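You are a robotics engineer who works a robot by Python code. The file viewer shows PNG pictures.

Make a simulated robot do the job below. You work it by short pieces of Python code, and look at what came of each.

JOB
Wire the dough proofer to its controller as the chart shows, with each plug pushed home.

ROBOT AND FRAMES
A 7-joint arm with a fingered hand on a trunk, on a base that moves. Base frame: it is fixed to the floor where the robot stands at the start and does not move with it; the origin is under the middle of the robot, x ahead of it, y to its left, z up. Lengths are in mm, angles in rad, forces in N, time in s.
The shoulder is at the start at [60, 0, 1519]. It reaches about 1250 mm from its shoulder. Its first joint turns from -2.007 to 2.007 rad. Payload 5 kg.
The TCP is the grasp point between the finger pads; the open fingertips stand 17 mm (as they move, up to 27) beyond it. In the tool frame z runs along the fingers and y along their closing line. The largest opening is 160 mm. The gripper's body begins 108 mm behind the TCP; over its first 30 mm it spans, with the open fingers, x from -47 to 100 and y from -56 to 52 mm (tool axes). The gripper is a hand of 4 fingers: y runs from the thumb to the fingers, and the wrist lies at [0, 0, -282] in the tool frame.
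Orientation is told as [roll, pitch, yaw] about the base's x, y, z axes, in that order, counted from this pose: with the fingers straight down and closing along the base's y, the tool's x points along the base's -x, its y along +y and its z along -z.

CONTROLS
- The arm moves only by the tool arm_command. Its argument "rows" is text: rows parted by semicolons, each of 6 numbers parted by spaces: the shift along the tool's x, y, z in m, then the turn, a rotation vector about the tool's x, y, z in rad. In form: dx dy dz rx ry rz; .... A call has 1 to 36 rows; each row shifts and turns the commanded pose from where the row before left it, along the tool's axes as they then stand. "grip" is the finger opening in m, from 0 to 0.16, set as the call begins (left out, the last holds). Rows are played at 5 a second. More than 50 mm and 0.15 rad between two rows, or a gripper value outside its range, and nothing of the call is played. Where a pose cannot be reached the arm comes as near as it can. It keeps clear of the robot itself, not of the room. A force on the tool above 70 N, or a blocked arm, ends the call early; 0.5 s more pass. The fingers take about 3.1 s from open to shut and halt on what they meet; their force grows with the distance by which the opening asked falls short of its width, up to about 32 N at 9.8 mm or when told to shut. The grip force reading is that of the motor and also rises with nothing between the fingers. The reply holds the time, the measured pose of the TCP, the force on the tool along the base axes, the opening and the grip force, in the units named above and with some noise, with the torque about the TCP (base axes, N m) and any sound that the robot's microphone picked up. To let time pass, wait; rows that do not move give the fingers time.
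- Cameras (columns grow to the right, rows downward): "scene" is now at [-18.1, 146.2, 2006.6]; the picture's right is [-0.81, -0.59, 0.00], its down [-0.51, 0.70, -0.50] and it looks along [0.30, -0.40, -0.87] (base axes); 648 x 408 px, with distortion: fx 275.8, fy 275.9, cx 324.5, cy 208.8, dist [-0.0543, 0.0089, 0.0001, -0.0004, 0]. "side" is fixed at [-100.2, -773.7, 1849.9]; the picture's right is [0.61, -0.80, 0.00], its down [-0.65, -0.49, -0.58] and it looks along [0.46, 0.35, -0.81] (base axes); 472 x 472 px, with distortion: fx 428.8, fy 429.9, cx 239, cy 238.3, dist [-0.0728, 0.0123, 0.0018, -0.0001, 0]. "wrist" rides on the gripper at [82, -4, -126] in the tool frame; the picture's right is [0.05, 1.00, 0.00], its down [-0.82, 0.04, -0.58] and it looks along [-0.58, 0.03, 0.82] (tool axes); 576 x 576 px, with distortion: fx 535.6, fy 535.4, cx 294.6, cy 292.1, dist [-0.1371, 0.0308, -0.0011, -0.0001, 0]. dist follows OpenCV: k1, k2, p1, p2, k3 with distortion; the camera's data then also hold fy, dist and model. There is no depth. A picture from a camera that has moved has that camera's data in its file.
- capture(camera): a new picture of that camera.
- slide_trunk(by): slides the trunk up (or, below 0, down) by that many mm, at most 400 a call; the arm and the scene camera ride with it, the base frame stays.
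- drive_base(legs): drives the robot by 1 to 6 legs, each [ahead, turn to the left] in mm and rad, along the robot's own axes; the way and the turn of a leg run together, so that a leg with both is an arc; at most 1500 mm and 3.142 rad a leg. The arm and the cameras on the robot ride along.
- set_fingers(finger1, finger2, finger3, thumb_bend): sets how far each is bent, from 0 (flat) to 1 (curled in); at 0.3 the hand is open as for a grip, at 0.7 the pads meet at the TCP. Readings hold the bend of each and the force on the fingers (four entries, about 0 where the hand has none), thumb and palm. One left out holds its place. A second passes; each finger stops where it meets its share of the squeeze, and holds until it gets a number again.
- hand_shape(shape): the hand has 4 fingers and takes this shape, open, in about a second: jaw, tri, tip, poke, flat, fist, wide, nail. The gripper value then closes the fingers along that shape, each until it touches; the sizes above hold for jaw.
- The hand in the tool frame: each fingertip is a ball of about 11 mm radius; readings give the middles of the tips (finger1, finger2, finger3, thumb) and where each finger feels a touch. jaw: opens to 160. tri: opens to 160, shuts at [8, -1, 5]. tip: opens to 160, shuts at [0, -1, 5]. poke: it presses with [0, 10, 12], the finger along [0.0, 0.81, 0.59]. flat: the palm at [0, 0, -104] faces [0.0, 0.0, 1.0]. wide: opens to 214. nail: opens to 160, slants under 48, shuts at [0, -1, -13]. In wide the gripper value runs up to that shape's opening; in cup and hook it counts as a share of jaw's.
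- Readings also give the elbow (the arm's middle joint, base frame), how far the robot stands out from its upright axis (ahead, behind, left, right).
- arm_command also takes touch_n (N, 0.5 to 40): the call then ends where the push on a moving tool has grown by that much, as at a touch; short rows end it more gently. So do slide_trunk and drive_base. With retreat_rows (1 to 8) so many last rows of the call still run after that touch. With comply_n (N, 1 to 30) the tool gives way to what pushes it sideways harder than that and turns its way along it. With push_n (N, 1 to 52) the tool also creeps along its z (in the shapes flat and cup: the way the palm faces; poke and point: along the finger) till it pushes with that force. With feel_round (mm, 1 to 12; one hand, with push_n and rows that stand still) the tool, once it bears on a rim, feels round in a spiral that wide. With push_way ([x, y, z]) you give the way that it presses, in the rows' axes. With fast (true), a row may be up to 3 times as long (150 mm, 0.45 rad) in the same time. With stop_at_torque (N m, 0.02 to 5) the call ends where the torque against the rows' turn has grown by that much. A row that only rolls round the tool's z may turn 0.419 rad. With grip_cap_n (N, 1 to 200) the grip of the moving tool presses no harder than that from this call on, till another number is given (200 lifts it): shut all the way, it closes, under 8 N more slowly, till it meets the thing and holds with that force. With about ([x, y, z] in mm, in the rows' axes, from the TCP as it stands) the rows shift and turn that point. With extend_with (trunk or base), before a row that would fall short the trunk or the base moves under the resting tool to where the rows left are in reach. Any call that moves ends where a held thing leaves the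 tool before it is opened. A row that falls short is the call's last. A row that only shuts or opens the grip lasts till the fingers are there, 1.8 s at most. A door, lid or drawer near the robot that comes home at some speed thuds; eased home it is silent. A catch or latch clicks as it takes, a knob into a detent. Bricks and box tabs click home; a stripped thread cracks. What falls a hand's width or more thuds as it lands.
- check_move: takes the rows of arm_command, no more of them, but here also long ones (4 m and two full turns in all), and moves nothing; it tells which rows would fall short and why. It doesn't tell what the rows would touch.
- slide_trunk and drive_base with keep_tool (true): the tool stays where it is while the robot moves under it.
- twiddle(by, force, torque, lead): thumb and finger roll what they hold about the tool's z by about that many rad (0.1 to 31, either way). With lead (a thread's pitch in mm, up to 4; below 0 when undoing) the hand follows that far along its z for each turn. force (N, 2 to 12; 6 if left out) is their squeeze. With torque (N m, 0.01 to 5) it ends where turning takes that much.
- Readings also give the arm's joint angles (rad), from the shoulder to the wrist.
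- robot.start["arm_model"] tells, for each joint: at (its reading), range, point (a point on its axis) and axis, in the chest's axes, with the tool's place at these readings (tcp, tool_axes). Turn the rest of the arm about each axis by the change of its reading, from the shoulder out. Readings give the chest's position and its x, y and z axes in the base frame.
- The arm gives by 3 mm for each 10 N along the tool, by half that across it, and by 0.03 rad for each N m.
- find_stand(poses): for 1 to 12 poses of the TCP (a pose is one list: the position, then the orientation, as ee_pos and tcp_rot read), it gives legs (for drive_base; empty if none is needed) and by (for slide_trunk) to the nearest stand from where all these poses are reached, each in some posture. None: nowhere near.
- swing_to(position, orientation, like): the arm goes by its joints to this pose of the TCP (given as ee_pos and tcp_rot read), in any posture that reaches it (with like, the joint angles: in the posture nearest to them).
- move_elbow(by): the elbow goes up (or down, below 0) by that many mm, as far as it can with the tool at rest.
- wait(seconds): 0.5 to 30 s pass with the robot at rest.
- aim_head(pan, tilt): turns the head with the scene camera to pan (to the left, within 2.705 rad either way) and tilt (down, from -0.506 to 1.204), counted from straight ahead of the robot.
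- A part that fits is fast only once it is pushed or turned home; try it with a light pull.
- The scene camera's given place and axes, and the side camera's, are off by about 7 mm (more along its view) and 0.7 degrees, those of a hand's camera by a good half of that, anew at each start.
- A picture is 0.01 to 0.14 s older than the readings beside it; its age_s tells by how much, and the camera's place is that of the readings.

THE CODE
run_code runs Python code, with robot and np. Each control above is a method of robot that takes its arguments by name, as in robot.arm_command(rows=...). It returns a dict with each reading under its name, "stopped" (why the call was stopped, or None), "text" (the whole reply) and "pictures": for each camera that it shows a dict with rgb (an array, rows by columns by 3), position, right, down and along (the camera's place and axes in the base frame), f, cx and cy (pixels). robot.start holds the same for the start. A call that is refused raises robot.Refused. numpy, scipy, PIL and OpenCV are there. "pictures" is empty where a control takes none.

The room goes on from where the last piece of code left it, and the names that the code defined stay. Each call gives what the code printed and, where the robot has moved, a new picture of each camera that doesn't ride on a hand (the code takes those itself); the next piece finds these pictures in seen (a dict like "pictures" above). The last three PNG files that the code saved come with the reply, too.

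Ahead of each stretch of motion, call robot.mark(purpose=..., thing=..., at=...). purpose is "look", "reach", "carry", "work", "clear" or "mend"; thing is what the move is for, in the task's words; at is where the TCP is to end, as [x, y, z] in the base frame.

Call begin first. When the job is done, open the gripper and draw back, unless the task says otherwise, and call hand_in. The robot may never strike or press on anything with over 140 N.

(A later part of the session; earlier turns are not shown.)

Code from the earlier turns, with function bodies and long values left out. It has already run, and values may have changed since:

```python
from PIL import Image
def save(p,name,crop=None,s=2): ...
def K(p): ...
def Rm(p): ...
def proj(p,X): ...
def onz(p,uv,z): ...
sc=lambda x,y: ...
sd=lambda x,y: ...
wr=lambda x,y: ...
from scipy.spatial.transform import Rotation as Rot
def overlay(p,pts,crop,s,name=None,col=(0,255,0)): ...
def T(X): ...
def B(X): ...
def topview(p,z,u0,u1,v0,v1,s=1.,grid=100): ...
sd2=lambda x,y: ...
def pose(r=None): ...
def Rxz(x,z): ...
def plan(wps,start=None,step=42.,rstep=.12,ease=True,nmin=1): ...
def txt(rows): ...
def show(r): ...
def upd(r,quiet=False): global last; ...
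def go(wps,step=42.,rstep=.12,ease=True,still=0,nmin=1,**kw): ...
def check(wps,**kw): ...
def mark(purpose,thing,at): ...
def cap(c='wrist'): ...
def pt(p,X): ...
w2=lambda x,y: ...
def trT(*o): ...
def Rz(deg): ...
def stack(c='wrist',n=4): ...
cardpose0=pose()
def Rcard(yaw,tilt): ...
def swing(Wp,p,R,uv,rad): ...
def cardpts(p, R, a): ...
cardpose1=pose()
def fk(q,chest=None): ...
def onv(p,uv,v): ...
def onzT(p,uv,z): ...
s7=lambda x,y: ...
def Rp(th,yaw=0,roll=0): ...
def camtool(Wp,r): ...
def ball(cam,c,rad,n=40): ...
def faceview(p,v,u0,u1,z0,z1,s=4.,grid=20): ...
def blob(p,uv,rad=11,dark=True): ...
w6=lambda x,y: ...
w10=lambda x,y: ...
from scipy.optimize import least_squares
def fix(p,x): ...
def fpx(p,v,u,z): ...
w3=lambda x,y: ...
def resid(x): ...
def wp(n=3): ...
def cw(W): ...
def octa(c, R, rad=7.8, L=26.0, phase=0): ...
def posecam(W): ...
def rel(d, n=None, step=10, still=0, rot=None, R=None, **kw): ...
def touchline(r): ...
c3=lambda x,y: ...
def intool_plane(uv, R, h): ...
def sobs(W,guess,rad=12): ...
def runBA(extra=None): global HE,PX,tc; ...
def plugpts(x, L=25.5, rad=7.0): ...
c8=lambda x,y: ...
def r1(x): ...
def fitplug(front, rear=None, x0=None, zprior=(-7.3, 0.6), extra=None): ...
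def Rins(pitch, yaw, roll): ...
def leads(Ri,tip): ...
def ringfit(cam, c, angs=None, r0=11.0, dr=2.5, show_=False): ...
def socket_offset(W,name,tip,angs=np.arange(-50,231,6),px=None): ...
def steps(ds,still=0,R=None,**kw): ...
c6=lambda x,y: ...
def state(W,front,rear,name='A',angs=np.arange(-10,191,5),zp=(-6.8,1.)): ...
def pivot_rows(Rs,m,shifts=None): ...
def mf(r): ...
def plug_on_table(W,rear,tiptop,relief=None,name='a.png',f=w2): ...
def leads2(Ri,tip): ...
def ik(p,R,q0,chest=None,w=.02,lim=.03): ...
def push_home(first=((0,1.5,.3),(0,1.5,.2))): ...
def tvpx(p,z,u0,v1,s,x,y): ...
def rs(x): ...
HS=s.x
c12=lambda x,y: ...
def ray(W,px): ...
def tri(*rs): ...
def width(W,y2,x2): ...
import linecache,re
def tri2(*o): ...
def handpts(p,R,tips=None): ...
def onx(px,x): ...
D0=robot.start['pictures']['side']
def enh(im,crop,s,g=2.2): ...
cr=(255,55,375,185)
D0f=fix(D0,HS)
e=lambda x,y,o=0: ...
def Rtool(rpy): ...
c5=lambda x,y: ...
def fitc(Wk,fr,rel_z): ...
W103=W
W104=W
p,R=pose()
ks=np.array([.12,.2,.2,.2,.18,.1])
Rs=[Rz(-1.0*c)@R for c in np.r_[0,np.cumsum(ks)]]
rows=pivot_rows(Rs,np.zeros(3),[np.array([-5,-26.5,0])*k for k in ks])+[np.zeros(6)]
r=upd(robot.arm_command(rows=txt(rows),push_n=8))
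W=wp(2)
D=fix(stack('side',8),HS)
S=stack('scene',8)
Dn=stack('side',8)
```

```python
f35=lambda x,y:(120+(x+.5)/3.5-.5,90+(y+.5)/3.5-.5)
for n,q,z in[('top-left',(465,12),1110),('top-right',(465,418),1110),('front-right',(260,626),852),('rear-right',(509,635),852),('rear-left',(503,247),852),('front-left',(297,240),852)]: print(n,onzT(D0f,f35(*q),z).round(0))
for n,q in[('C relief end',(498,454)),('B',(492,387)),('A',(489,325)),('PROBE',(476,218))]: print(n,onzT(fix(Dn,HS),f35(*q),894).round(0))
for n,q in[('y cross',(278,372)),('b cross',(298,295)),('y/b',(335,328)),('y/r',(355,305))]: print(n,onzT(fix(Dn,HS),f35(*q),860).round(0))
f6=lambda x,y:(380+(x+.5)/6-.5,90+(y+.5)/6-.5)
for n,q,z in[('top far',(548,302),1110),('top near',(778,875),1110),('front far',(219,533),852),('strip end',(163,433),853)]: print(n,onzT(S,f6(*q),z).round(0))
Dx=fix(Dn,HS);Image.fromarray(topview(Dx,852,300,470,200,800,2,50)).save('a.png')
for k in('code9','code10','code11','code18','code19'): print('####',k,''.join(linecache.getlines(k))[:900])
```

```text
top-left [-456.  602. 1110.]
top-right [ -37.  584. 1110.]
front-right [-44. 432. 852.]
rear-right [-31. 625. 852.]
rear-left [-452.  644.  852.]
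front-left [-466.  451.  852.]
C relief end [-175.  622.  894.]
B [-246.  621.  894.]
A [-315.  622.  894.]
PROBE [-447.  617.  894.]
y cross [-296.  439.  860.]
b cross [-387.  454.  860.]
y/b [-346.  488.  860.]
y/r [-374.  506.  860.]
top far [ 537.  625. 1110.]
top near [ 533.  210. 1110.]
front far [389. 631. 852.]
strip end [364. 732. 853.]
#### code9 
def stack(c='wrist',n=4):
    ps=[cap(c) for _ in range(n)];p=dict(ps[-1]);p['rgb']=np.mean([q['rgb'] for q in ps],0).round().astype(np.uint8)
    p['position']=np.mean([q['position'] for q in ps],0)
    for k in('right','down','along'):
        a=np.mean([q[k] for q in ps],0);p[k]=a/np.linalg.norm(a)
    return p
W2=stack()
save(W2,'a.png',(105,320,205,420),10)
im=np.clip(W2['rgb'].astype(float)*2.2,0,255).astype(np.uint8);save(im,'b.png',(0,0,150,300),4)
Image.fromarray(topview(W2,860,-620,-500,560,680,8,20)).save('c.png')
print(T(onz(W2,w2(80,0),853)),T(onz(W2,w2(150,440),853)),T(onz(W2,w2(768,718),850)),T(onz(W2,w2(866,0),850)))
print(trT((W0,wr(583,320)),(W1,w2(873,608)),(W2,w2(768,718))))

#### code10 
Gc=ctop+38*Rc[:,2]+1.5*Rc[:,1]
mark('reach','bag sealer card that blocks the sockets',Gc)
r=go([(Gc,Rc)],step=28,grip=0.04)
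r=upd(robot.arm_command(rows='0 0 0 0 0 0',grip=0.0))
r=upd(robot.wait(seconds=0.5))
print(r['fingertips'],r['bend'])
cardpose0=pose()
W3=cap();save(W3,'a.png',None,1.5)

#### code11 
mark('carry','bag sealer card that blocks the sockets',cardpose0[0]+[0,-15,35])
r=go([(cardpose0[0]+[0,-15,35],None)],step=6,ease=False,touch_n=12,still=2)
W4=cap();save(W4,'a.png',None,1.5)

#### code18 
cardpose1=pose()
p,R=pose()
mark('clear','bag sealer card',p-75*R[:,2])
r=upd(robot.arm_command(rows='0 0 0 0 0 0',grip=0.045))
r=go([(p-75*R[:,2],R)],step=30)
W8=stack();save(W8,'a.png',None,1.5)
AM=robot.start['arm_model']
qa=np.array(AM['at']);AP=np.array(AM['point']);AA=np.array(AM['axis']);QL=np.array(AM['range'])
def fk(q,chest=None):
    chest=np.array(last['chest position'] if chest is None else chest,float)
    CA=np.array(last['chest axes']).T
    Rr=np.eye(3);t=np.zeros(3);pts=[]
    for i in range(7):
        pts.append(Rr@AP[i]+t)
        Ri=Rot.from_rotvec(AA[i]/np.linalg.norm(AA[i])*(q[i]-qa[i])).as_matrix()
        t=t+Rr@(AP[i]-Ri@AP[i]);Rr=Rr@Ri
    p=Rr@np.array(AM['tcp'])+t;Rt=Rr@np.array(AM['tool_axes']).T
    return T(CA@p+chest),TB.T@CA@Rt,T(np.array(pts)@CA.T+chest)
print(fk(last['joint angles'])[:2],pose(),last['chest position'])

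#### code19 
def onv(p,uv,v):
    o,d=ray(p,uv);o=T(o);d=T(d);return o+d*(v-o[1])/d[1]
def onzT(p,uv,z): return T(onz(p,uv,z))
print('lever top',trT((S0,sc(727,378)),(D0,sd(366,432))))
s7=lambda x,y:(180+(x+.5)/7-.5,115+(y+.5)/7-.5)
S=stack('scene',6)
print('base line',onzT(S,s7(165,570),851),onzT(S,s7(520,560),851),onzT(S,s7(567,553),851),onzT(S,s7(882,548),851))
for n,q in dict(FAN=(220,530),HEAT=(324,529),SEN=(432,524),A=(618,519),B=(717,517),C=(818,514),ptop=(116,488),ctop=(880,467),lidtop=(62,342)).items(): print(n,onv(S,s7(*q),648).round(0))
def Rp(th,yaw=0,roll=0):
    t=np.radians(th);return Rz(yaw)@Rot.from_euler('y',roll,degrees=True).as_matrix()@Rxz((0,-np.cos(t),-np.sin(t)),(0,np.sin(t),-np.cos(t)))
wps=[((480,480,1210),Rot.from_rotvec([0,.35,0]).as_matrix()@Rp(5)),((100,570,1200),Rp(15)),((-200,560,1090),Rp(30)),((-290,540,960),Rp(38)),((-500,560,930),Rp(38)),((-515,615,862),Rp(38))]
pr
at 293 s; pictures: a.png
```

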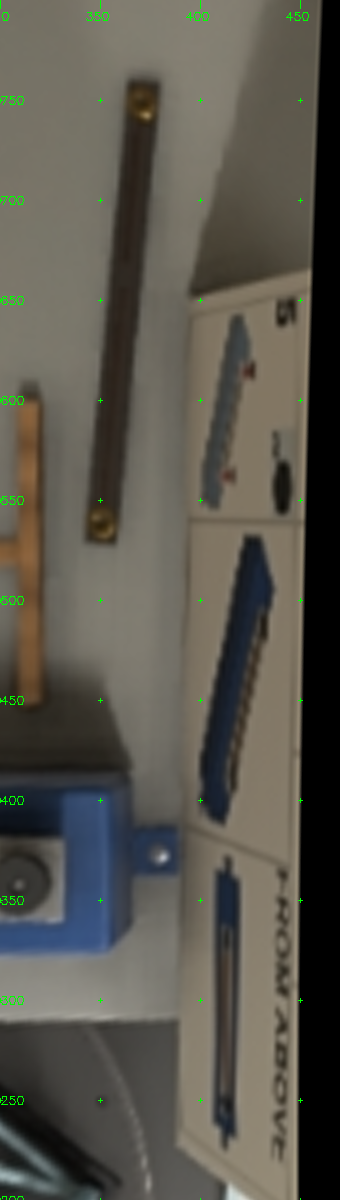

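```python
p,R=pose();Rc2=Rcard(-91,30);Gc2=np.array([521.,440,1077]);print(cardpose0)
mark('clear','proofer cover',(-520,770,1185))
wps=[(p+[0,0,40],R),((-505,745,1185),Rp(0,0,1)),((-330,640,1225),Rp(0,0,6)),((50,580,1235),Rp(0,0,16)),((430,480,1215),Rp(0,-1,27)),(Gc2-110*Rc2[:,2],Rc2),(Gc2-62*Rc2[:,2],Rc2)]
check(wps+[(Gc2,Rc2)])
```

```text
(array([-244.882,  576.875, 1076.9  ]), array([[ 0.998, -0.049, -0.03 ],
       [-0.057, -0.864, -0.5  ],
       [-0.001,  0.501, -0.865]]))
34 every row is in reach
fingertips at the last pose, as now bent (base frame): [[-87.0, -590.0, 1106.0], [-69.0, -614.0, 1105.0], [-50.0, -637.0, 1106.0], [-195.0, -710.0, 1014.0]]
at 293 s; pictures: scene, side
```

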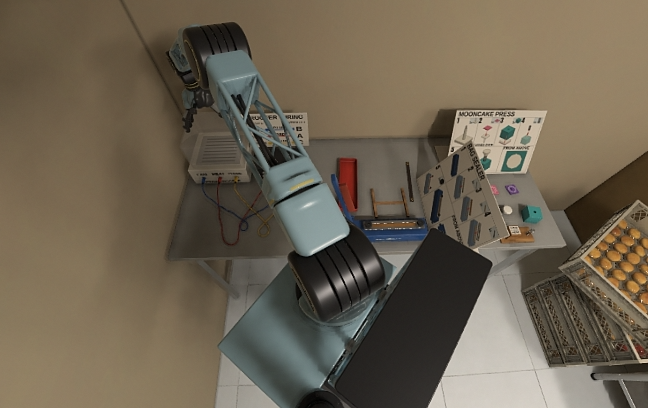

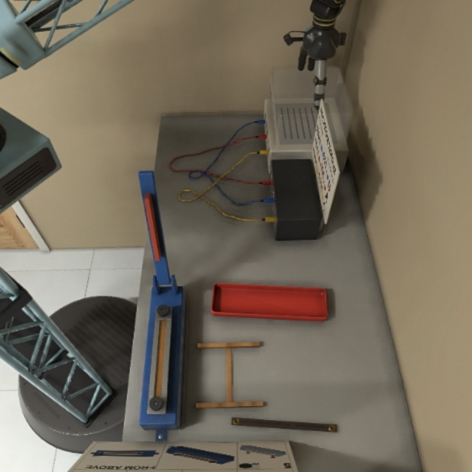

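```python
r=steps([(0,.5,5),(0,0,12),(0,-2,20)])
mark('reach','bag sealer card, set aside earlier',Gc2)
r=go(wps[1:],step=44,grip=0.045,still=1);print(r['fingertips'])
W=wp(3);W106=W;save(W,'a.png',None,2)
D=fix(stack('side',8),HS);Image.fromarray(np.hstack([enh(D0['rgb'],cr,7),enh(D['rgb'],cr,7)])).save('b.png')
```

```text
t 294.5 stop None | pos [-524.3  787.3 1128.3] x [-0.017 -1.     0.002] z [-0.017 -0.002 -1.   ] | F [ 0.2 -0.5 -0.3] M [-0.02  0.02  0.  ] | gap 159.5 0.2 ff [0.0, 0.0, 0.1, 0.0, 0.0, 0.0] | q [0.412, 1.108, 0.169, 0.991, -0.159, 1.045, -0.913] elbow [-271.  447. 1600.]
t 302.0 stop None | pos [ 551.   439.1 1131.9] x [-0.019 -1.     0.003] z [-0.5    0.007 -0.866] | F [-1.   0.5 -0.7] M [ 0.    0.04 -0.02] | gap 45.3 0.1 ff [0.1, 0.0, 0.0, 0.0, 0.0, 0.0] | q [1.84, 1.056, -0.25, 1.199, 0.449, 1.417, -2.857] elbow [ 327.  295. 1624.]
[[30.2, 33.3, 5.7], [-0.2, 32.6, 6.7], [-30.3, 31.9, 5.1], [0.6, -35.3, 4.0]]
at 302 s; pictures: scene, side, a.png, b.png
```

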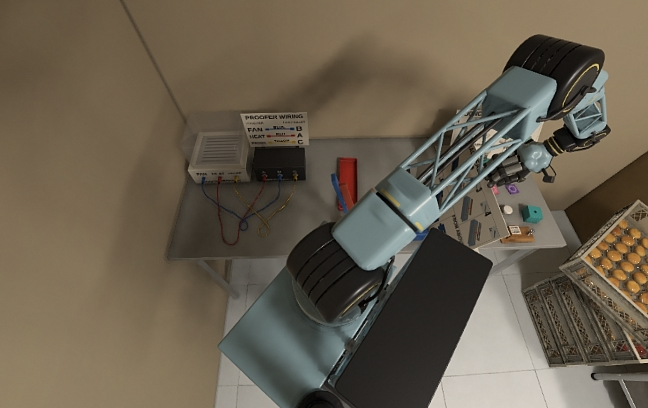

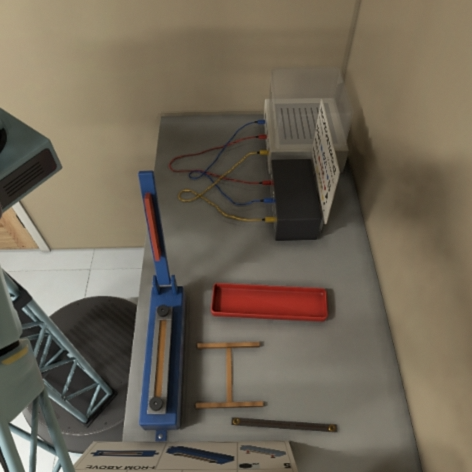

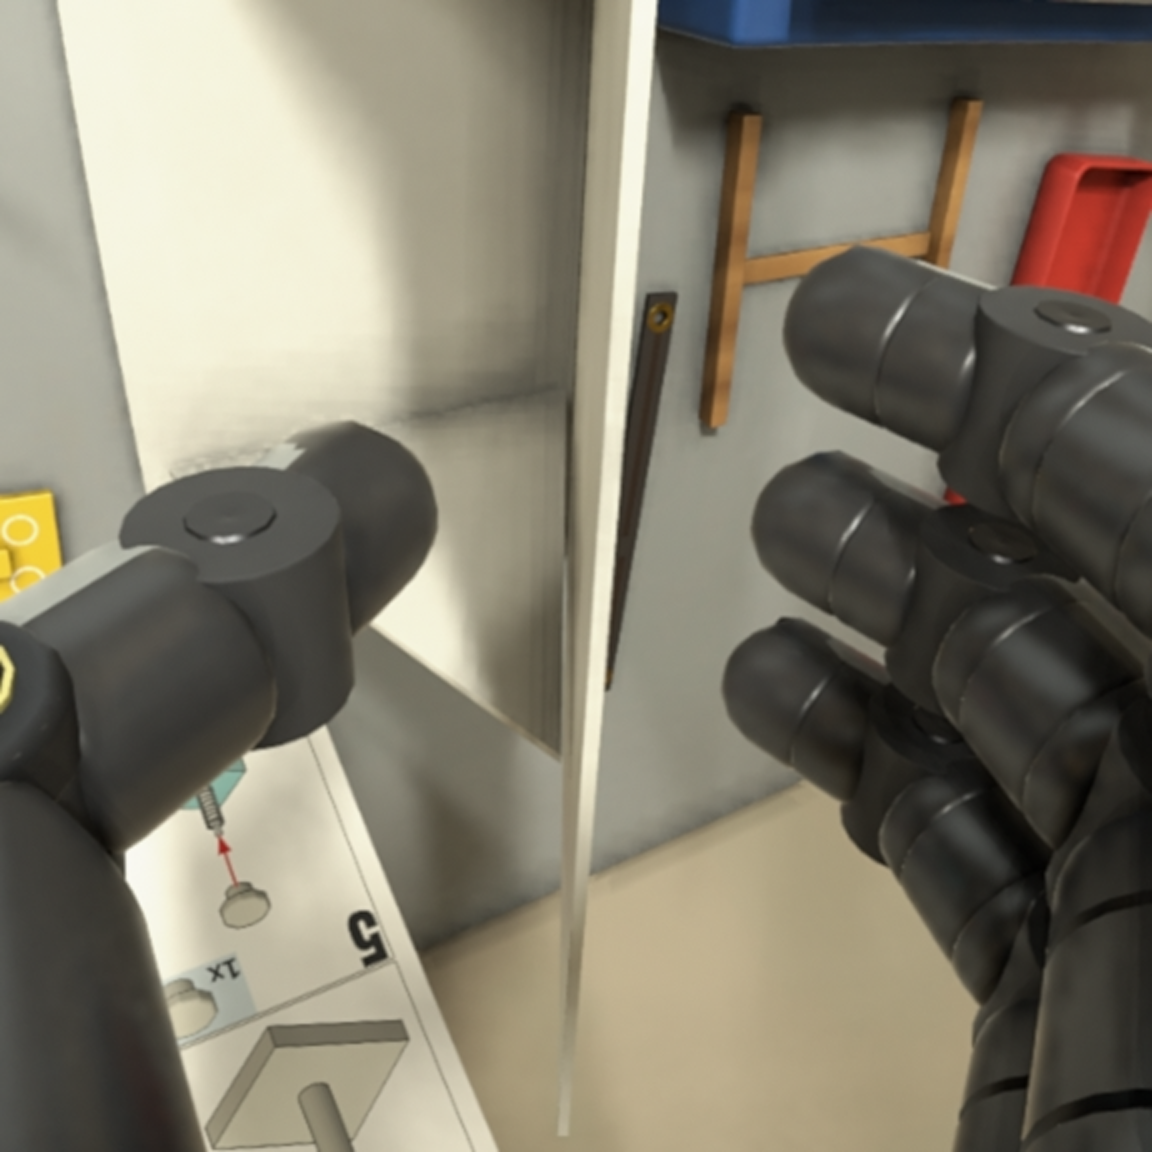

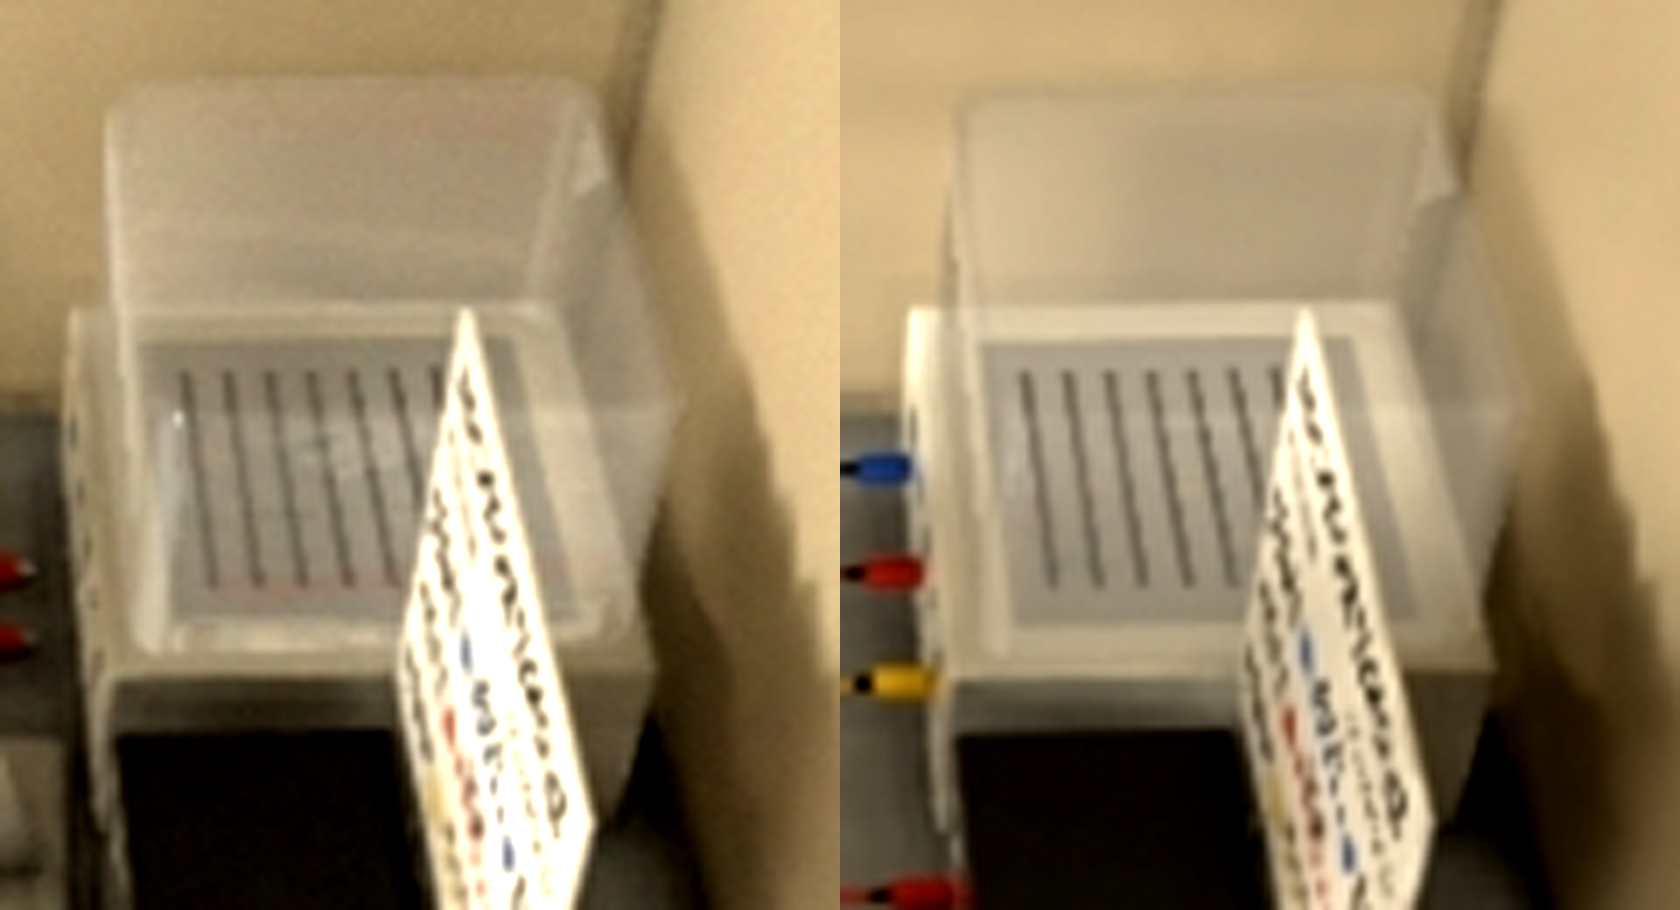

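```python
Gc3=Gc2+8*Rc2[:,2]
r=go([(Gc3,Rc2)],step=24)
r=upd(robot.arm_command(rows='0 0 0 0 0 0',grip=0.0,grip_cap_n=200))
r=upd(robot.wait(seconds=0.5));print(r['fingertips'],r['bend'])
W107=wp(1)
mark('carry','bag sealer card, back to its place',(-247,545,1075))
r=go([((505,440,1082),Rcard(-91,33)),((496,440,1096),Rcard(-91,36)),((496,442,1125),Rcard(-90,38))],step=10,rstep=.04,ease=False)
W=wp(2);W108=W;save(W,'a.png',None,1.5);print(r['fingertips'])
S=stack('scene',4);save(S,'b.png',(380,90,620,290),4.5)
```

```text
t 303.5 stop None | pos [ 516.9  439.3 1069.1] x [-0.021 -1.    -0.004] z [-0.5    0.014 -0.866] | F [ 0.5 -0.2  0.4] M [ 0.03  0.03 -0.01] | gap 45.3 0.1 ff [0.0, 0.0, 0.1, 0.0, 0.1, 0.1] | q [1.819, 1.087, -0.236, 1.304, 0.48, 1.288, -2.894] elbow [ 326.  311. 1610.]
t 306.2 stop None | pos [ 517.2  440.5 1068.7] x [-0.021 -1.    -0.004] z [-0.502  0.014 -0.865] | F [-0.7 -0.1 -0.4] M [0.07 0.05 0.04] | gap 2.7 32.3 ff [7.9, 8.0, 8.9, 0.0, 25.4, 0.1] | q [1.819, 1.089, -0.234, 1.302, 0.48, 1.288, -2.894] elbow [ 325.  306. 1610.]
  >> touch: [[30.1, 2.7, 4.6], [0.2, 2.5, 5.1], [-30.1, 3.2, 6.2], [0.3, -0.3, 1.5]]
t 306.7 stop None | pos [ 517.2  440.5 1068.9] x [-0.021 -1.    -0.004] z [-0.502  0.014 -0.865] | F [-0.9  0.6  1. ] M [-0.01  0.1   0.02] | gap 1.8 31.5 ff [7.9, 9.1, 9.3, 0.0, 26.5, 0.1] | q [1.819, 1.089, -0.234, 1.3, 0.48, 1.29, -2.894] elbow [ 325.  306. 1610.]
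  >> touch: [[29.4, 3.2, 4.9], [0.8, 3.1, 6.0], [-29.8, 2.8, 6.4], [-0.6, -0.1, 2.9]]
[[29.9, 11.2, 4.8], [-0.6, 11.1, 5.6], [-29.7, 12.2, 5.5], [0.0, -8.7, 2.9]] [0.7, 0.7, 0.7, 0.72]
t 308.5 stop None | pos [ 496.2  440.4 1125. ] x [ 0.    -1.     0.001] z [-0.612 -0.001 -0.791] | F [-0.1  0.6 -2.9] M [ 0.02 -0.07 -0.01] | gap 1.8 31.4 ff [9.3, 9.3, 9.2, 0.1, 28.9, 0.0] | q [1.827, 1.056, -0.227, 1.274, 0.476, 1.473, -2.882] elbow [ 324.  300. 1625.]
  >> touch: [[30.4, 4.1, 3.6], [-0.3, 3.6, 3.9], [-30.3, 3.0, 4.0], [-0.2, 0.1, 4.9]]
[[30.0, 12.1, 6.2], [-0.6, 11.1, 5.6], [-29.7, 12.2, 5.5], [-0.3, -8.8, 2.3]]
at 308 s; pictures: scene, side, a.png, b.png
```

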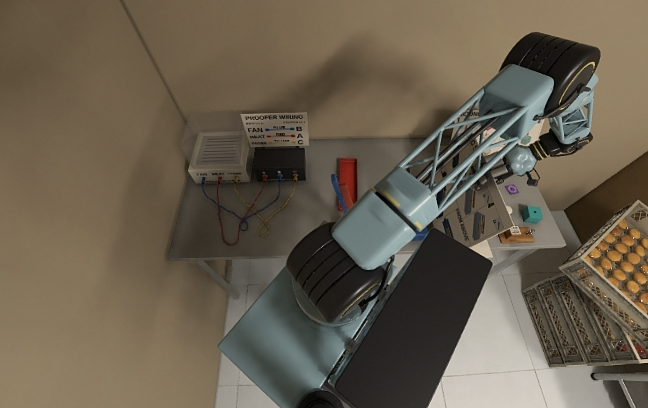

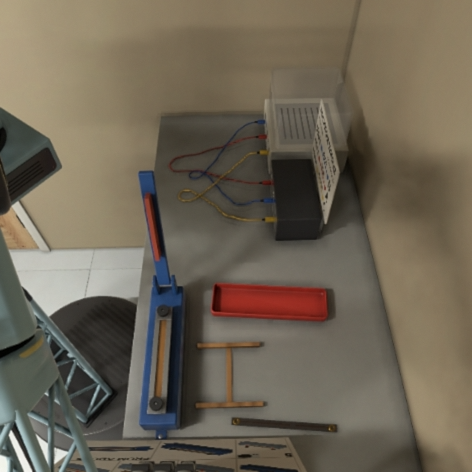

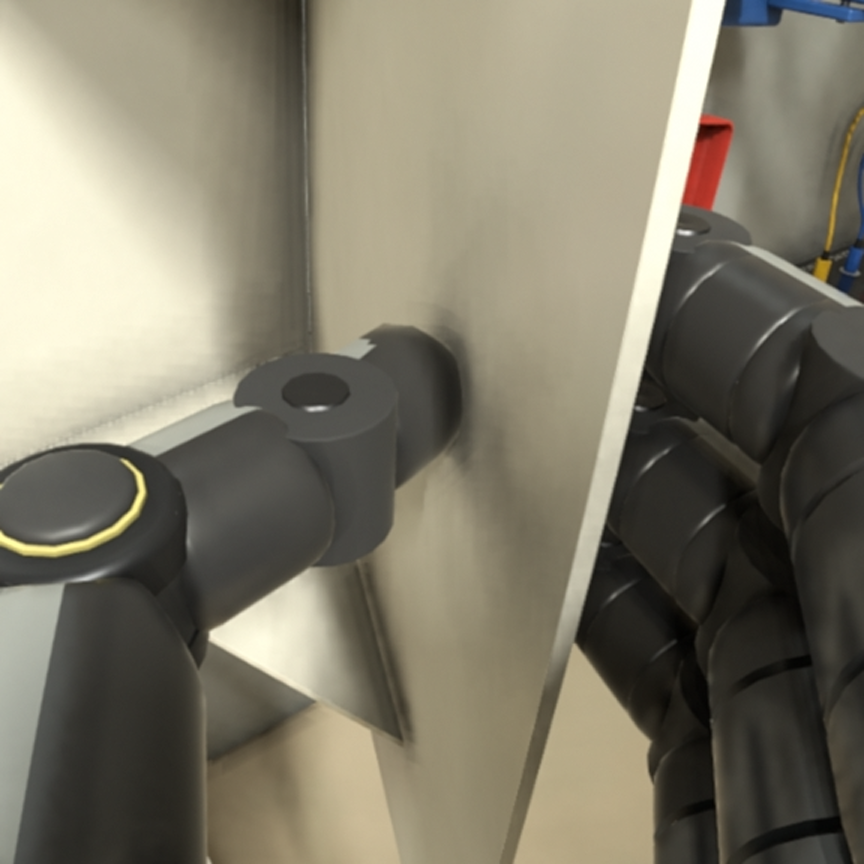

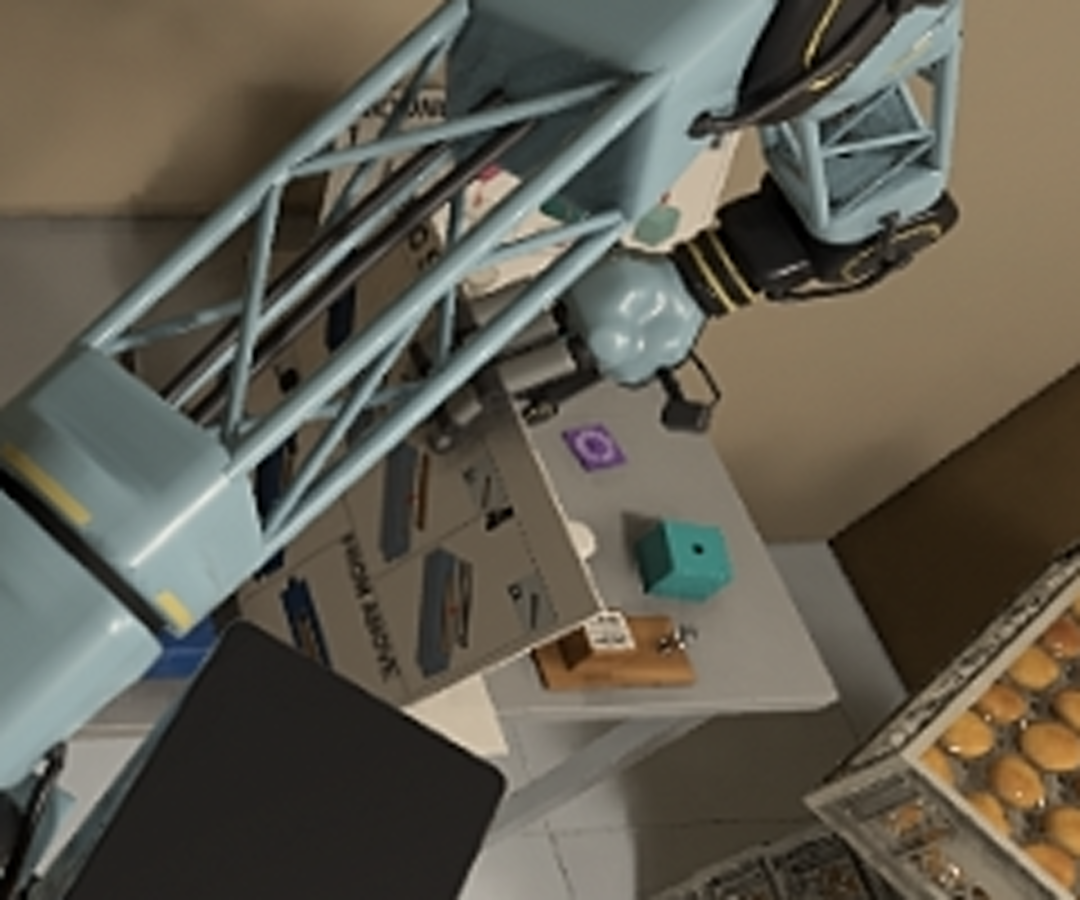

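```python
wps=[((482,455,1200),Rcard(-86,38)),((345,560,1222),Rcard(-52,39)),((130,585,1222),Rcard(-6,39)),((-120,560,1215),Rcard(-2,39)),((-232,530,1185),Rcard(-1,38.5)),((-246,522,1138),Rcard(-1,38))]
check(wps+[((-246,545,1075),Rcard(-1,30))])
r=go(wps,step=34,rstep=.1,still=2)
W=wp(2);W109=W;save(W,'a.png',None,1.5);print(r['fingertips'])
Dn=stack('side',6);save(Dn,'b.png',(120,90,420,400),3.5)
S=stack('scene',6);save(S,'c.png',(170,110,390,270),5)
```

```text
28 every row is in reach
fingertips at the last pose, as now bent (base frame): [[501.0, -278.0, 1078.0], [525.0, -260.0, 1078.0], [549.0, -241.0, 1078.0], [537.0, -275.0, 1071.0]]
t 315.2 stop None | pos [-247.9  520.7 1139.5] x [ 1.    -0.015 -0.005] z [-0.013 -0.618 -0.786] | F [-0.7 -0.3 -2.6] M [ 0.09 -0.   -0.06] | gap 1.8 32.7 ff [9.1, 8.8, 9.6, 0.1, 28.4, 0.0] | q [1.124, 0.984, 0.731, 1.737, -0.326, 1.257, -2.48] elbow [  22.  465. 1665.]
  >> touch: [[30.7, 3.6, 4.0], [0.2, 3.7, 4.3], [-30.3, 2.6, 4.1], [-0.5, -0.2, 5.9]]
[[30.0, 12.1, 6.2], [-0.6, 11.1, 5.6], [-29.7, 12.2, 5.5], [-0.3, -8.8, 2.3]]
at 315 s; pictures: scene, side, a.png, b.png, c.png
```

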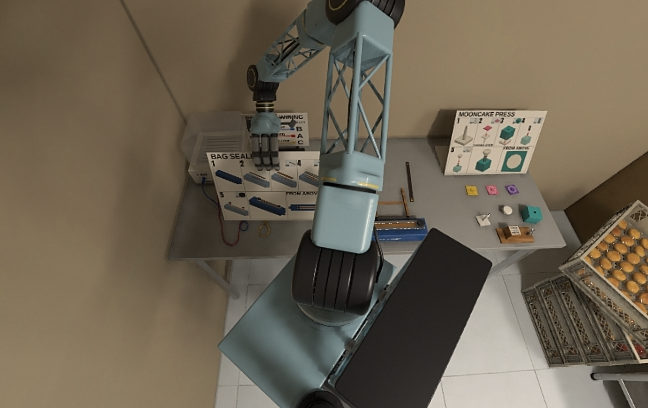

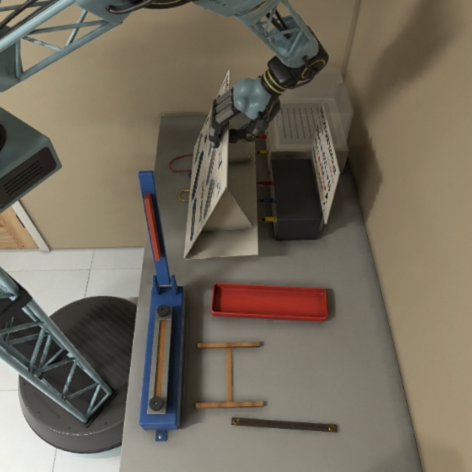

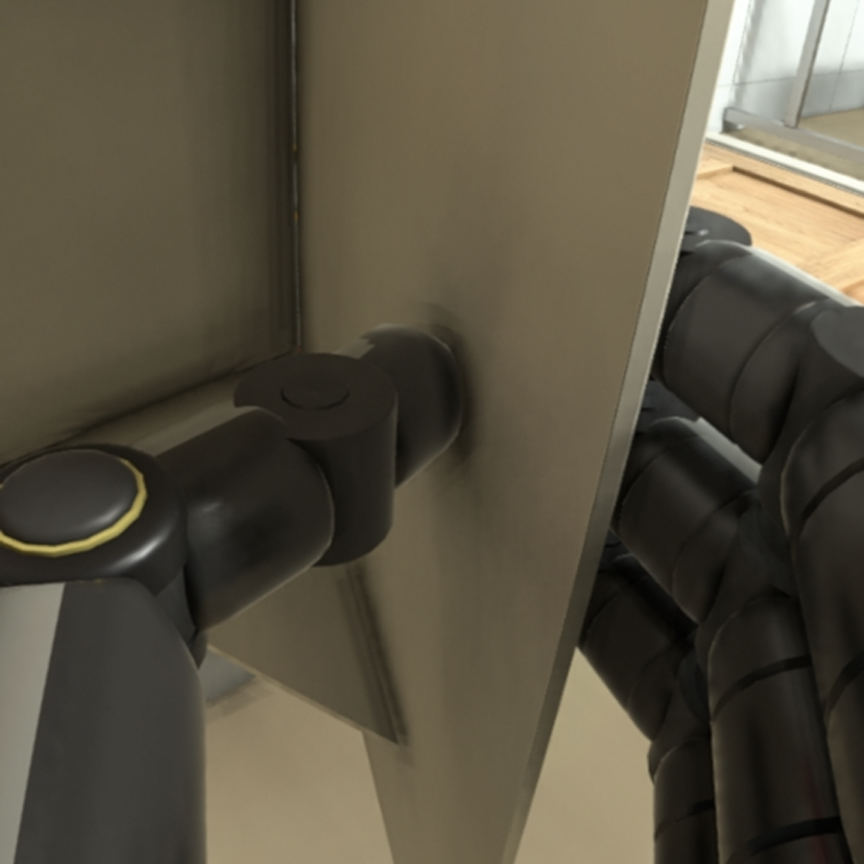

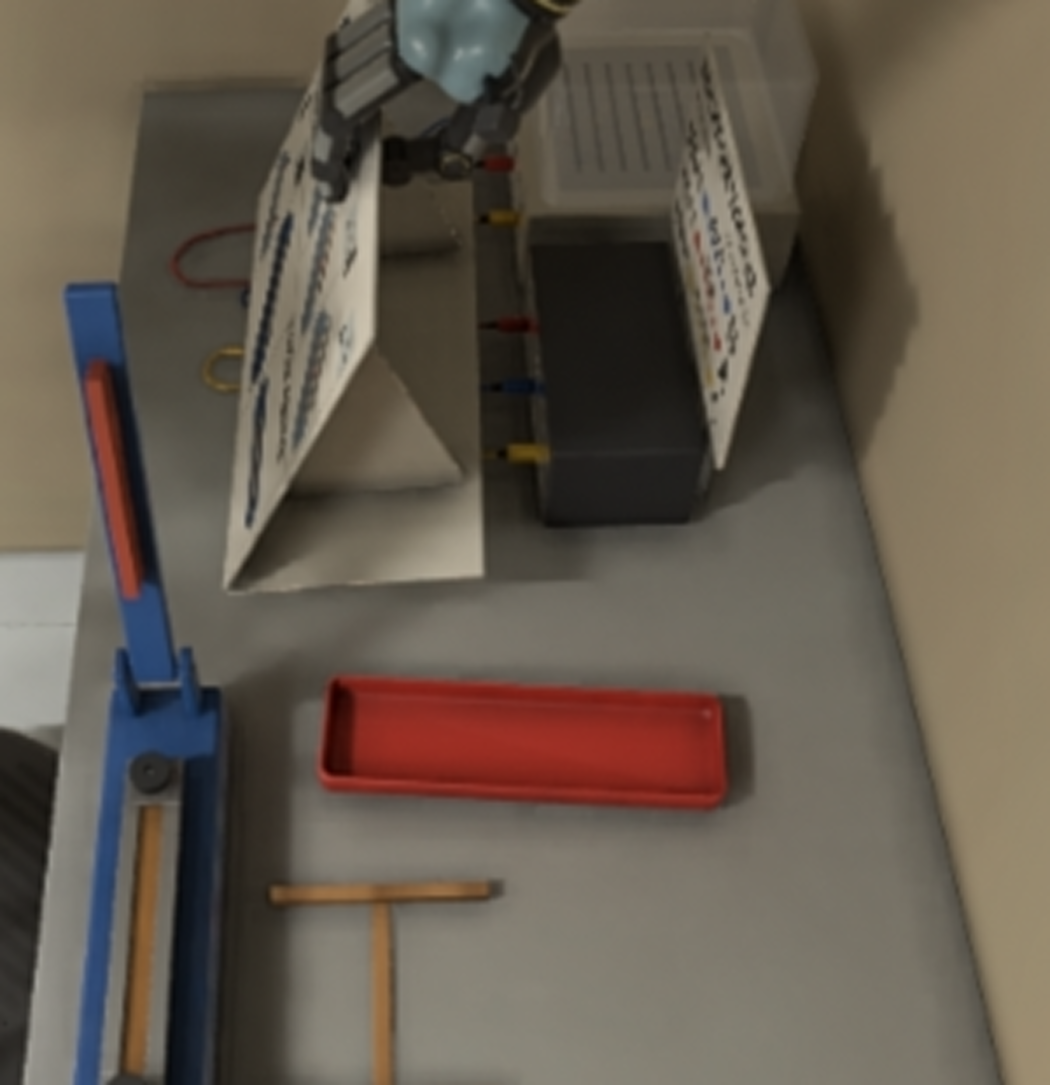

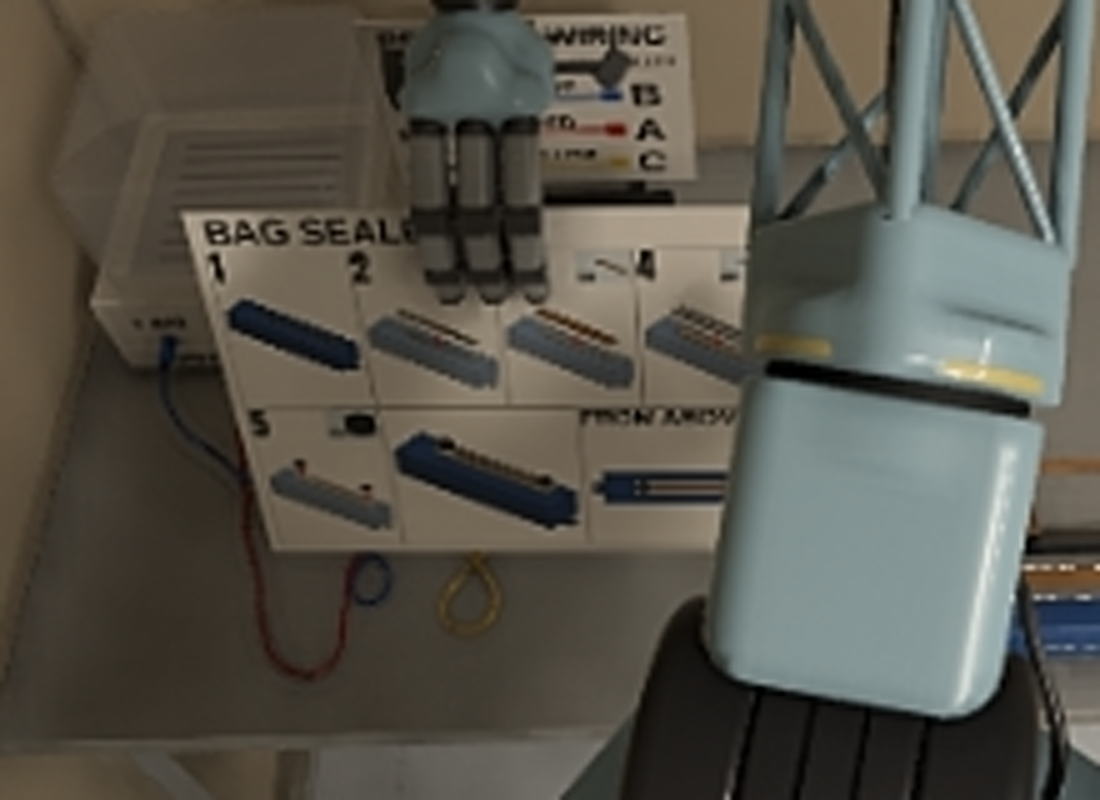

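```python
CM={'FR':(210,0,1),'FL':(-210,0,1),'RR':(210,192,2),'RL':(-210,192,2),'TR':(210,150,259),'TL':(-210,150,259)}
def fitcard(obs,x0,prior=None):
    def pose_(x): return x[:3],Rot.from_euler('zxy',x[3:],degrees=True).as_matrix()
    def f(x):
        t_,R_=pose_(x);e=[(np.ravel(pt(Pc,t_+R_@np.array(CM[k],float)))-np.array(q))*w for Pc,k,q,w in obs]
        if prior: e.append(prior(x,t_,R_))
        return np.concatenate(e)
    o=least_squares(f,x0);t_,R_=pose_(o.x)
    print('fit',o.x.round(1),'res',np.abs(o.fun).max().round(2));return t_,R_
ob0=[(D0f,k,f35(*q),1) for k,q in dict(TL=(465,12),TR=(465,418),FR=(260,626),RR=(509,635),RL=(503,247),FL=(297,240)).items()]
tc0,Rc0=fitcard(ob0,[-255,445,850,-3,0,0],lambda x,t_,R_:np.array([(x[2]-850)*2,x[4]*5,x[5]*5]))
Dx=fix(Dn,HS);p,R=pose()
ob1=[(Dx,k,f35(*q),1) for k,q in dict(TR=(375,338),FR=(226,590),RR=(483,575),FL=(259,192)).items()]+[(Dx,'TL',(230,69.5),.7)]
tc1,Rc1=fitcard(ob1,[-250,417,900,-1,6,0],lambda x,t_,R_:np.array([(x[3]+.9)*2,x[5]*1]))
for k in CM: print(k,(tc0+Rc0@np.array(CM[k],float)).round(0),(tc1+Rc1@np.array(CM[k],float)).round(0))
print('tcp in card frame',Rc1.T@(p-tc1),'orig',Rc0.T@(cardpose0[0]-tc0))
```

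```text
fit [-253.4  442.6  850.    -2.6   -0.1   -0. ] res 1.1
fit [-246.9  416.3  915.4   -1.2    6.8    0.1] res 0.93
FR [-44. 433. 851.] [-37. 412. 915.]
FL [-463.  452.  851.] [-457.  421.  917.]
RR [-35. 625. 852.] [-33. 602. 939.]
RL [-455.  644.  852.] [-453.  611.  941.]
TR [ -37.  583. 1109.] [ -33.  530. 1189.]
TL [-456.  602. 1109.] [-453.  539. 1191.]
tcp in card frame [ -4.293 130.116 210.24 ] orig [  2.526 134.315 227.005]
at 315 s; pictures: none, as the robot has not moved
```

```python
p,R=pose()
wps=[((-247,518,1108),Rcard(-.3,38)),((-247,518.5,1093),Rcard(-.2,37.5)),((-247,530,1085),Rcard(-.2,34)),((-247,541,1079),Rcard(-.2,31))]
r=go(wps,step=8,rstep=.04,ease=False,touch_n=6,still=2);print(mf(r))
W=wp(2);W110=W;save(W,'a.png',None,1.5);print(r['fingertips'])
Dn=stack('side',6);save(Dn,'b.png',(170,100,320,290),6)
S=stack('scene',6);save(S,'c.png',(170,110,390,270),5)
```

```text
t 317.9 stop stopped in row 8: the force on the tool changed by as much as was asked; the commanded pose now lies on the row's line, as far along as the tool got | pos [-246.   517.7 1093.9] x [ 1.    -0.002 -0.002] z [-0.003 -0.595 -0.804] | F [ 1.9 -1.6  1. ] M [ 0.    0.06 -0.03] | gap 1.8 32.0 ff [9.7, 10.1, 9.7, 0.0, 27.2, 0.0] | q [1.1, 1.033, 0.696, 1.745, -0.377, 1.18, -2.477] elbow [  18.  478. 1642.]
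  >> touch: [[30.3, 4.3, 3.2], [-0.3, 3.1, 3.9], [-29.9, 2.9, 3.1], [0.2, -0.3, 4.9]]
None
[[29.7, 11.2, 4.9], [-0.6, 11.1, 5.6], [-29.7, 12.2, 5.5], [-0.3, -8.8, 2.3]]
at 318 s; pictures: scene, side, a.png, b.png, c.png
```

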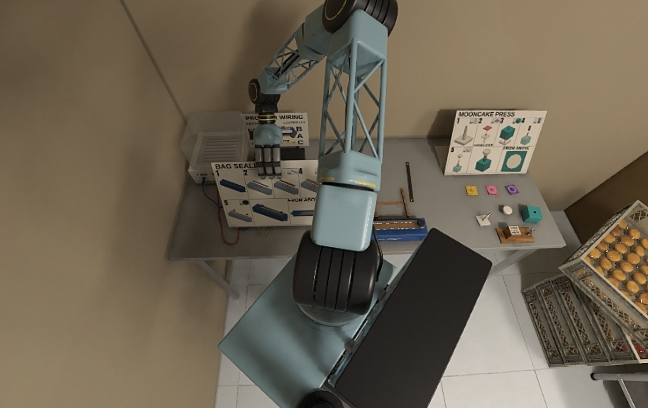

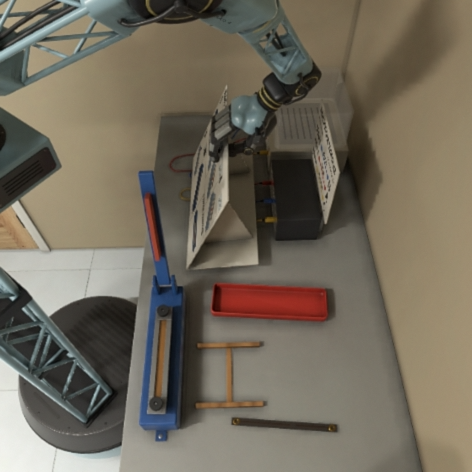

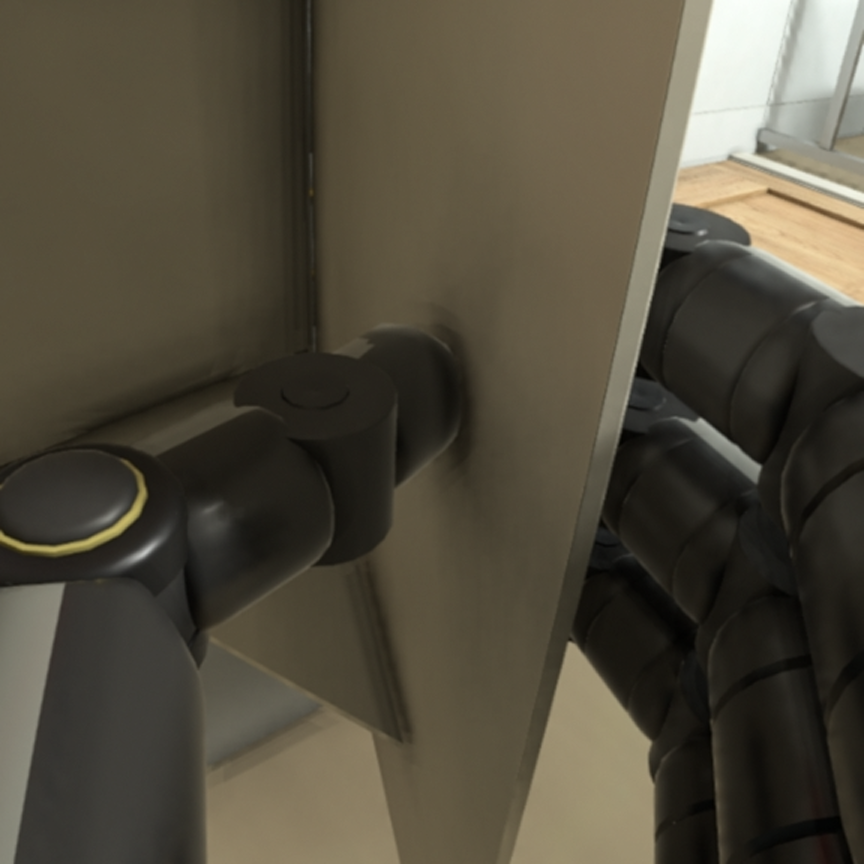

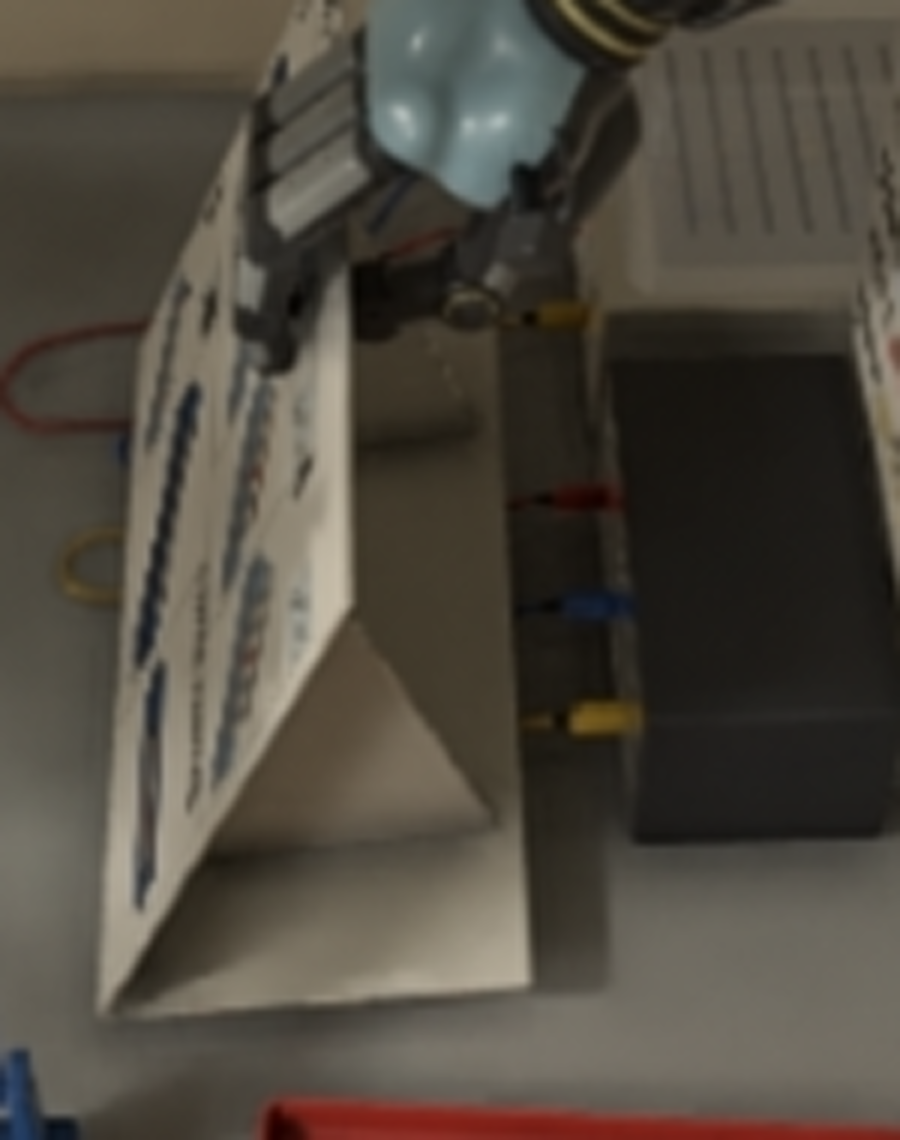

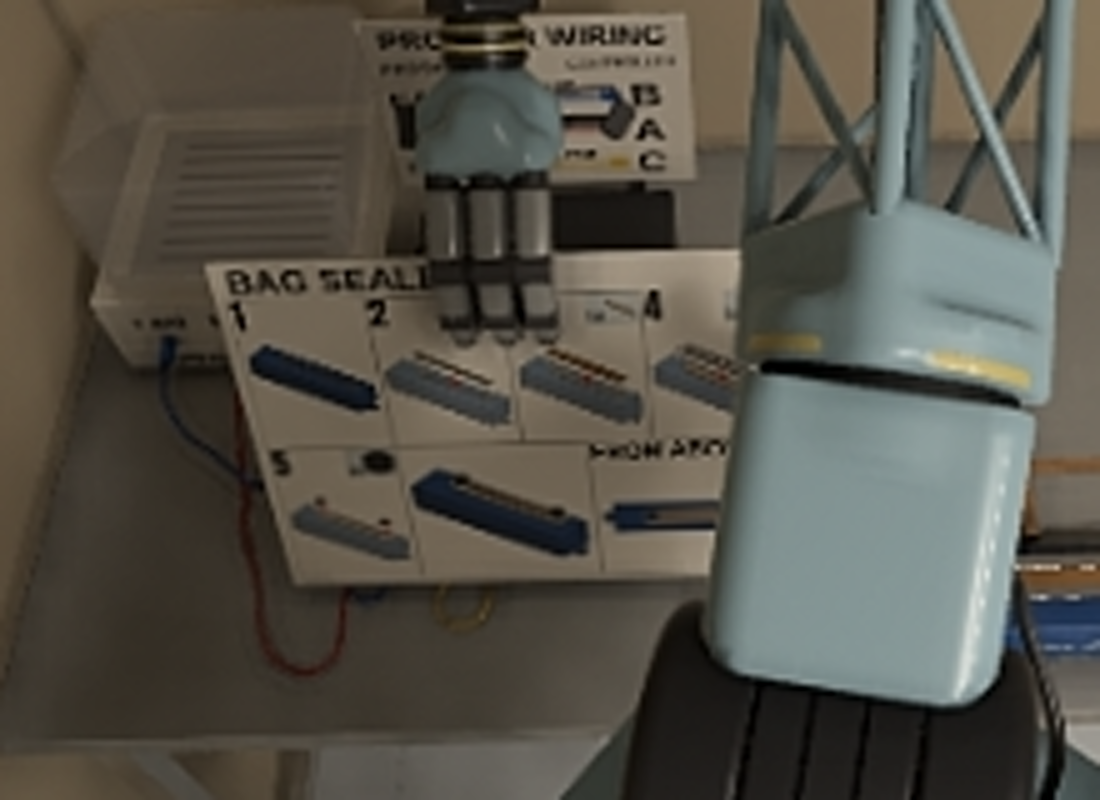

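```python
f6s=lambda x,y:(170+(x+.5)/6-.5,100+(y+.5)/6-.5)
def cardnow(px,tcpz=220):
    Dx=fix(Dn,HS);p,R=pose()
    ob=[(Dx,k,f6s(*q),1) for k,q in px.items()]
    t_,R_=fitcard(ob,[-250,417,865,0,5,0],(lambda x,t_,R_:np.array([((R_.T@(p-t_))[2]-tcpz)*.5,x[5]*.5])) if tcpz else (lambda x,t_,R_:np.array([x[5]*.3,(x[2]-860)*.1])))
    for k in CM:
        a,b=tc0+Rc0@np.array(CM[k],float),t_+R_@np.array(CM[k],float);print(k,b.round(0),'moved',np.linalg.norm(a-b).round(0))
    for n,c in[('base centre',(0,96,0)),('mass centre',(0,90,80)),('box centre',(0,96,130))]: print(n,(t_+R_@np.array(c,float)-tc0-Rc0@np.array(c,float)).round(0),np.linalg.norm(t_+R_@np.array(c,float)-tc0-Rc0@np.array(c,float)).round(0))
    print('tcp in card',R_.T@(p-t_));return t_,R_
tc1,Rc1=cardnow(dict(FR=(98,1013),RR=(530,987),TR=(353,607),FL=(138,345)))
```

```text
fit [-248.   413.   861.6   -0.3    6.3   -0.2] res 1.23
FR [-38. 412. 863.] moved 25.0
FL [-458.  414.  862.] moved 40.0
RR [-37. 603. 885.] moved 40.0
RL [-457.  605.  884.] moved 51.0
TR [ -38.  532. 1136.] moved 58.0
TL [-458.  535. 1135.] moved 72.0
base centre [  2. -30.  22.] 37.0
mass centre [  1. -39.  21.] 44.0
box centre [  1. -45.  21.] 49.0
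tcp in card [  2.203 129.736 219.341]
at 318 s; pictures: none, as the robot has not moved
```

```python
p,R=pose();piv=tc1.copy()
Rs=[Rot.from_euler('x',-1.0*k,degrees=True).as_matrix()@R for k in range(7)]
rows=pivot_rows(Rs,R.T@(piv-p),[(0,.25,0)]*6)+[np.zeros(6)]*2
print(R@np.array(rows)[:,:3].sum(0)*1000)
r=upd(robot.arm_command(rows=txt(rows),touch_n=6));print(mf(r))
W=wp(2);W111=W;save(W,'a.png',None,1.5);print(r['fingertips'])
Dn=stack('side',6);save(Dn,'b.png',(170,100,320,290),6)
```

```text
[  0.     25.732 -11.11 ]
t 319.6 stop None | pos [-245.6  543.7 1080.2] x [ 1.    -0.004  0.002] z [-0.002 -0.673 -0.74 ] | F [ 1.3 -1.8  0.4] M [0.04 0.1  0.08] | gap 1.7 32.3 ff [8.2, 9.0, 10.6, 0.0, 26.8, 0.0] | q [1.075, 1.127, 0.681, 1.593, -0.351, 1.323, -2.517] elbow [   9.  498. 1600.]
  >> touch: [[29.4, 3.2, 4.6], [-0.1, 3.2, 3.8], [-30.0, 3.1, 5.0], [-0.1, 0.6, 3.7]]
[ 0.8 -1.4  0.6]
[[29.7, 11.2, 4.9], [0.0, 10.9, 4.9], [-29.7, 12.2, 5.5], [0.2, -9.3, 2.6]]
at 320 s; pictures: scene, side, a.png, b.png
```

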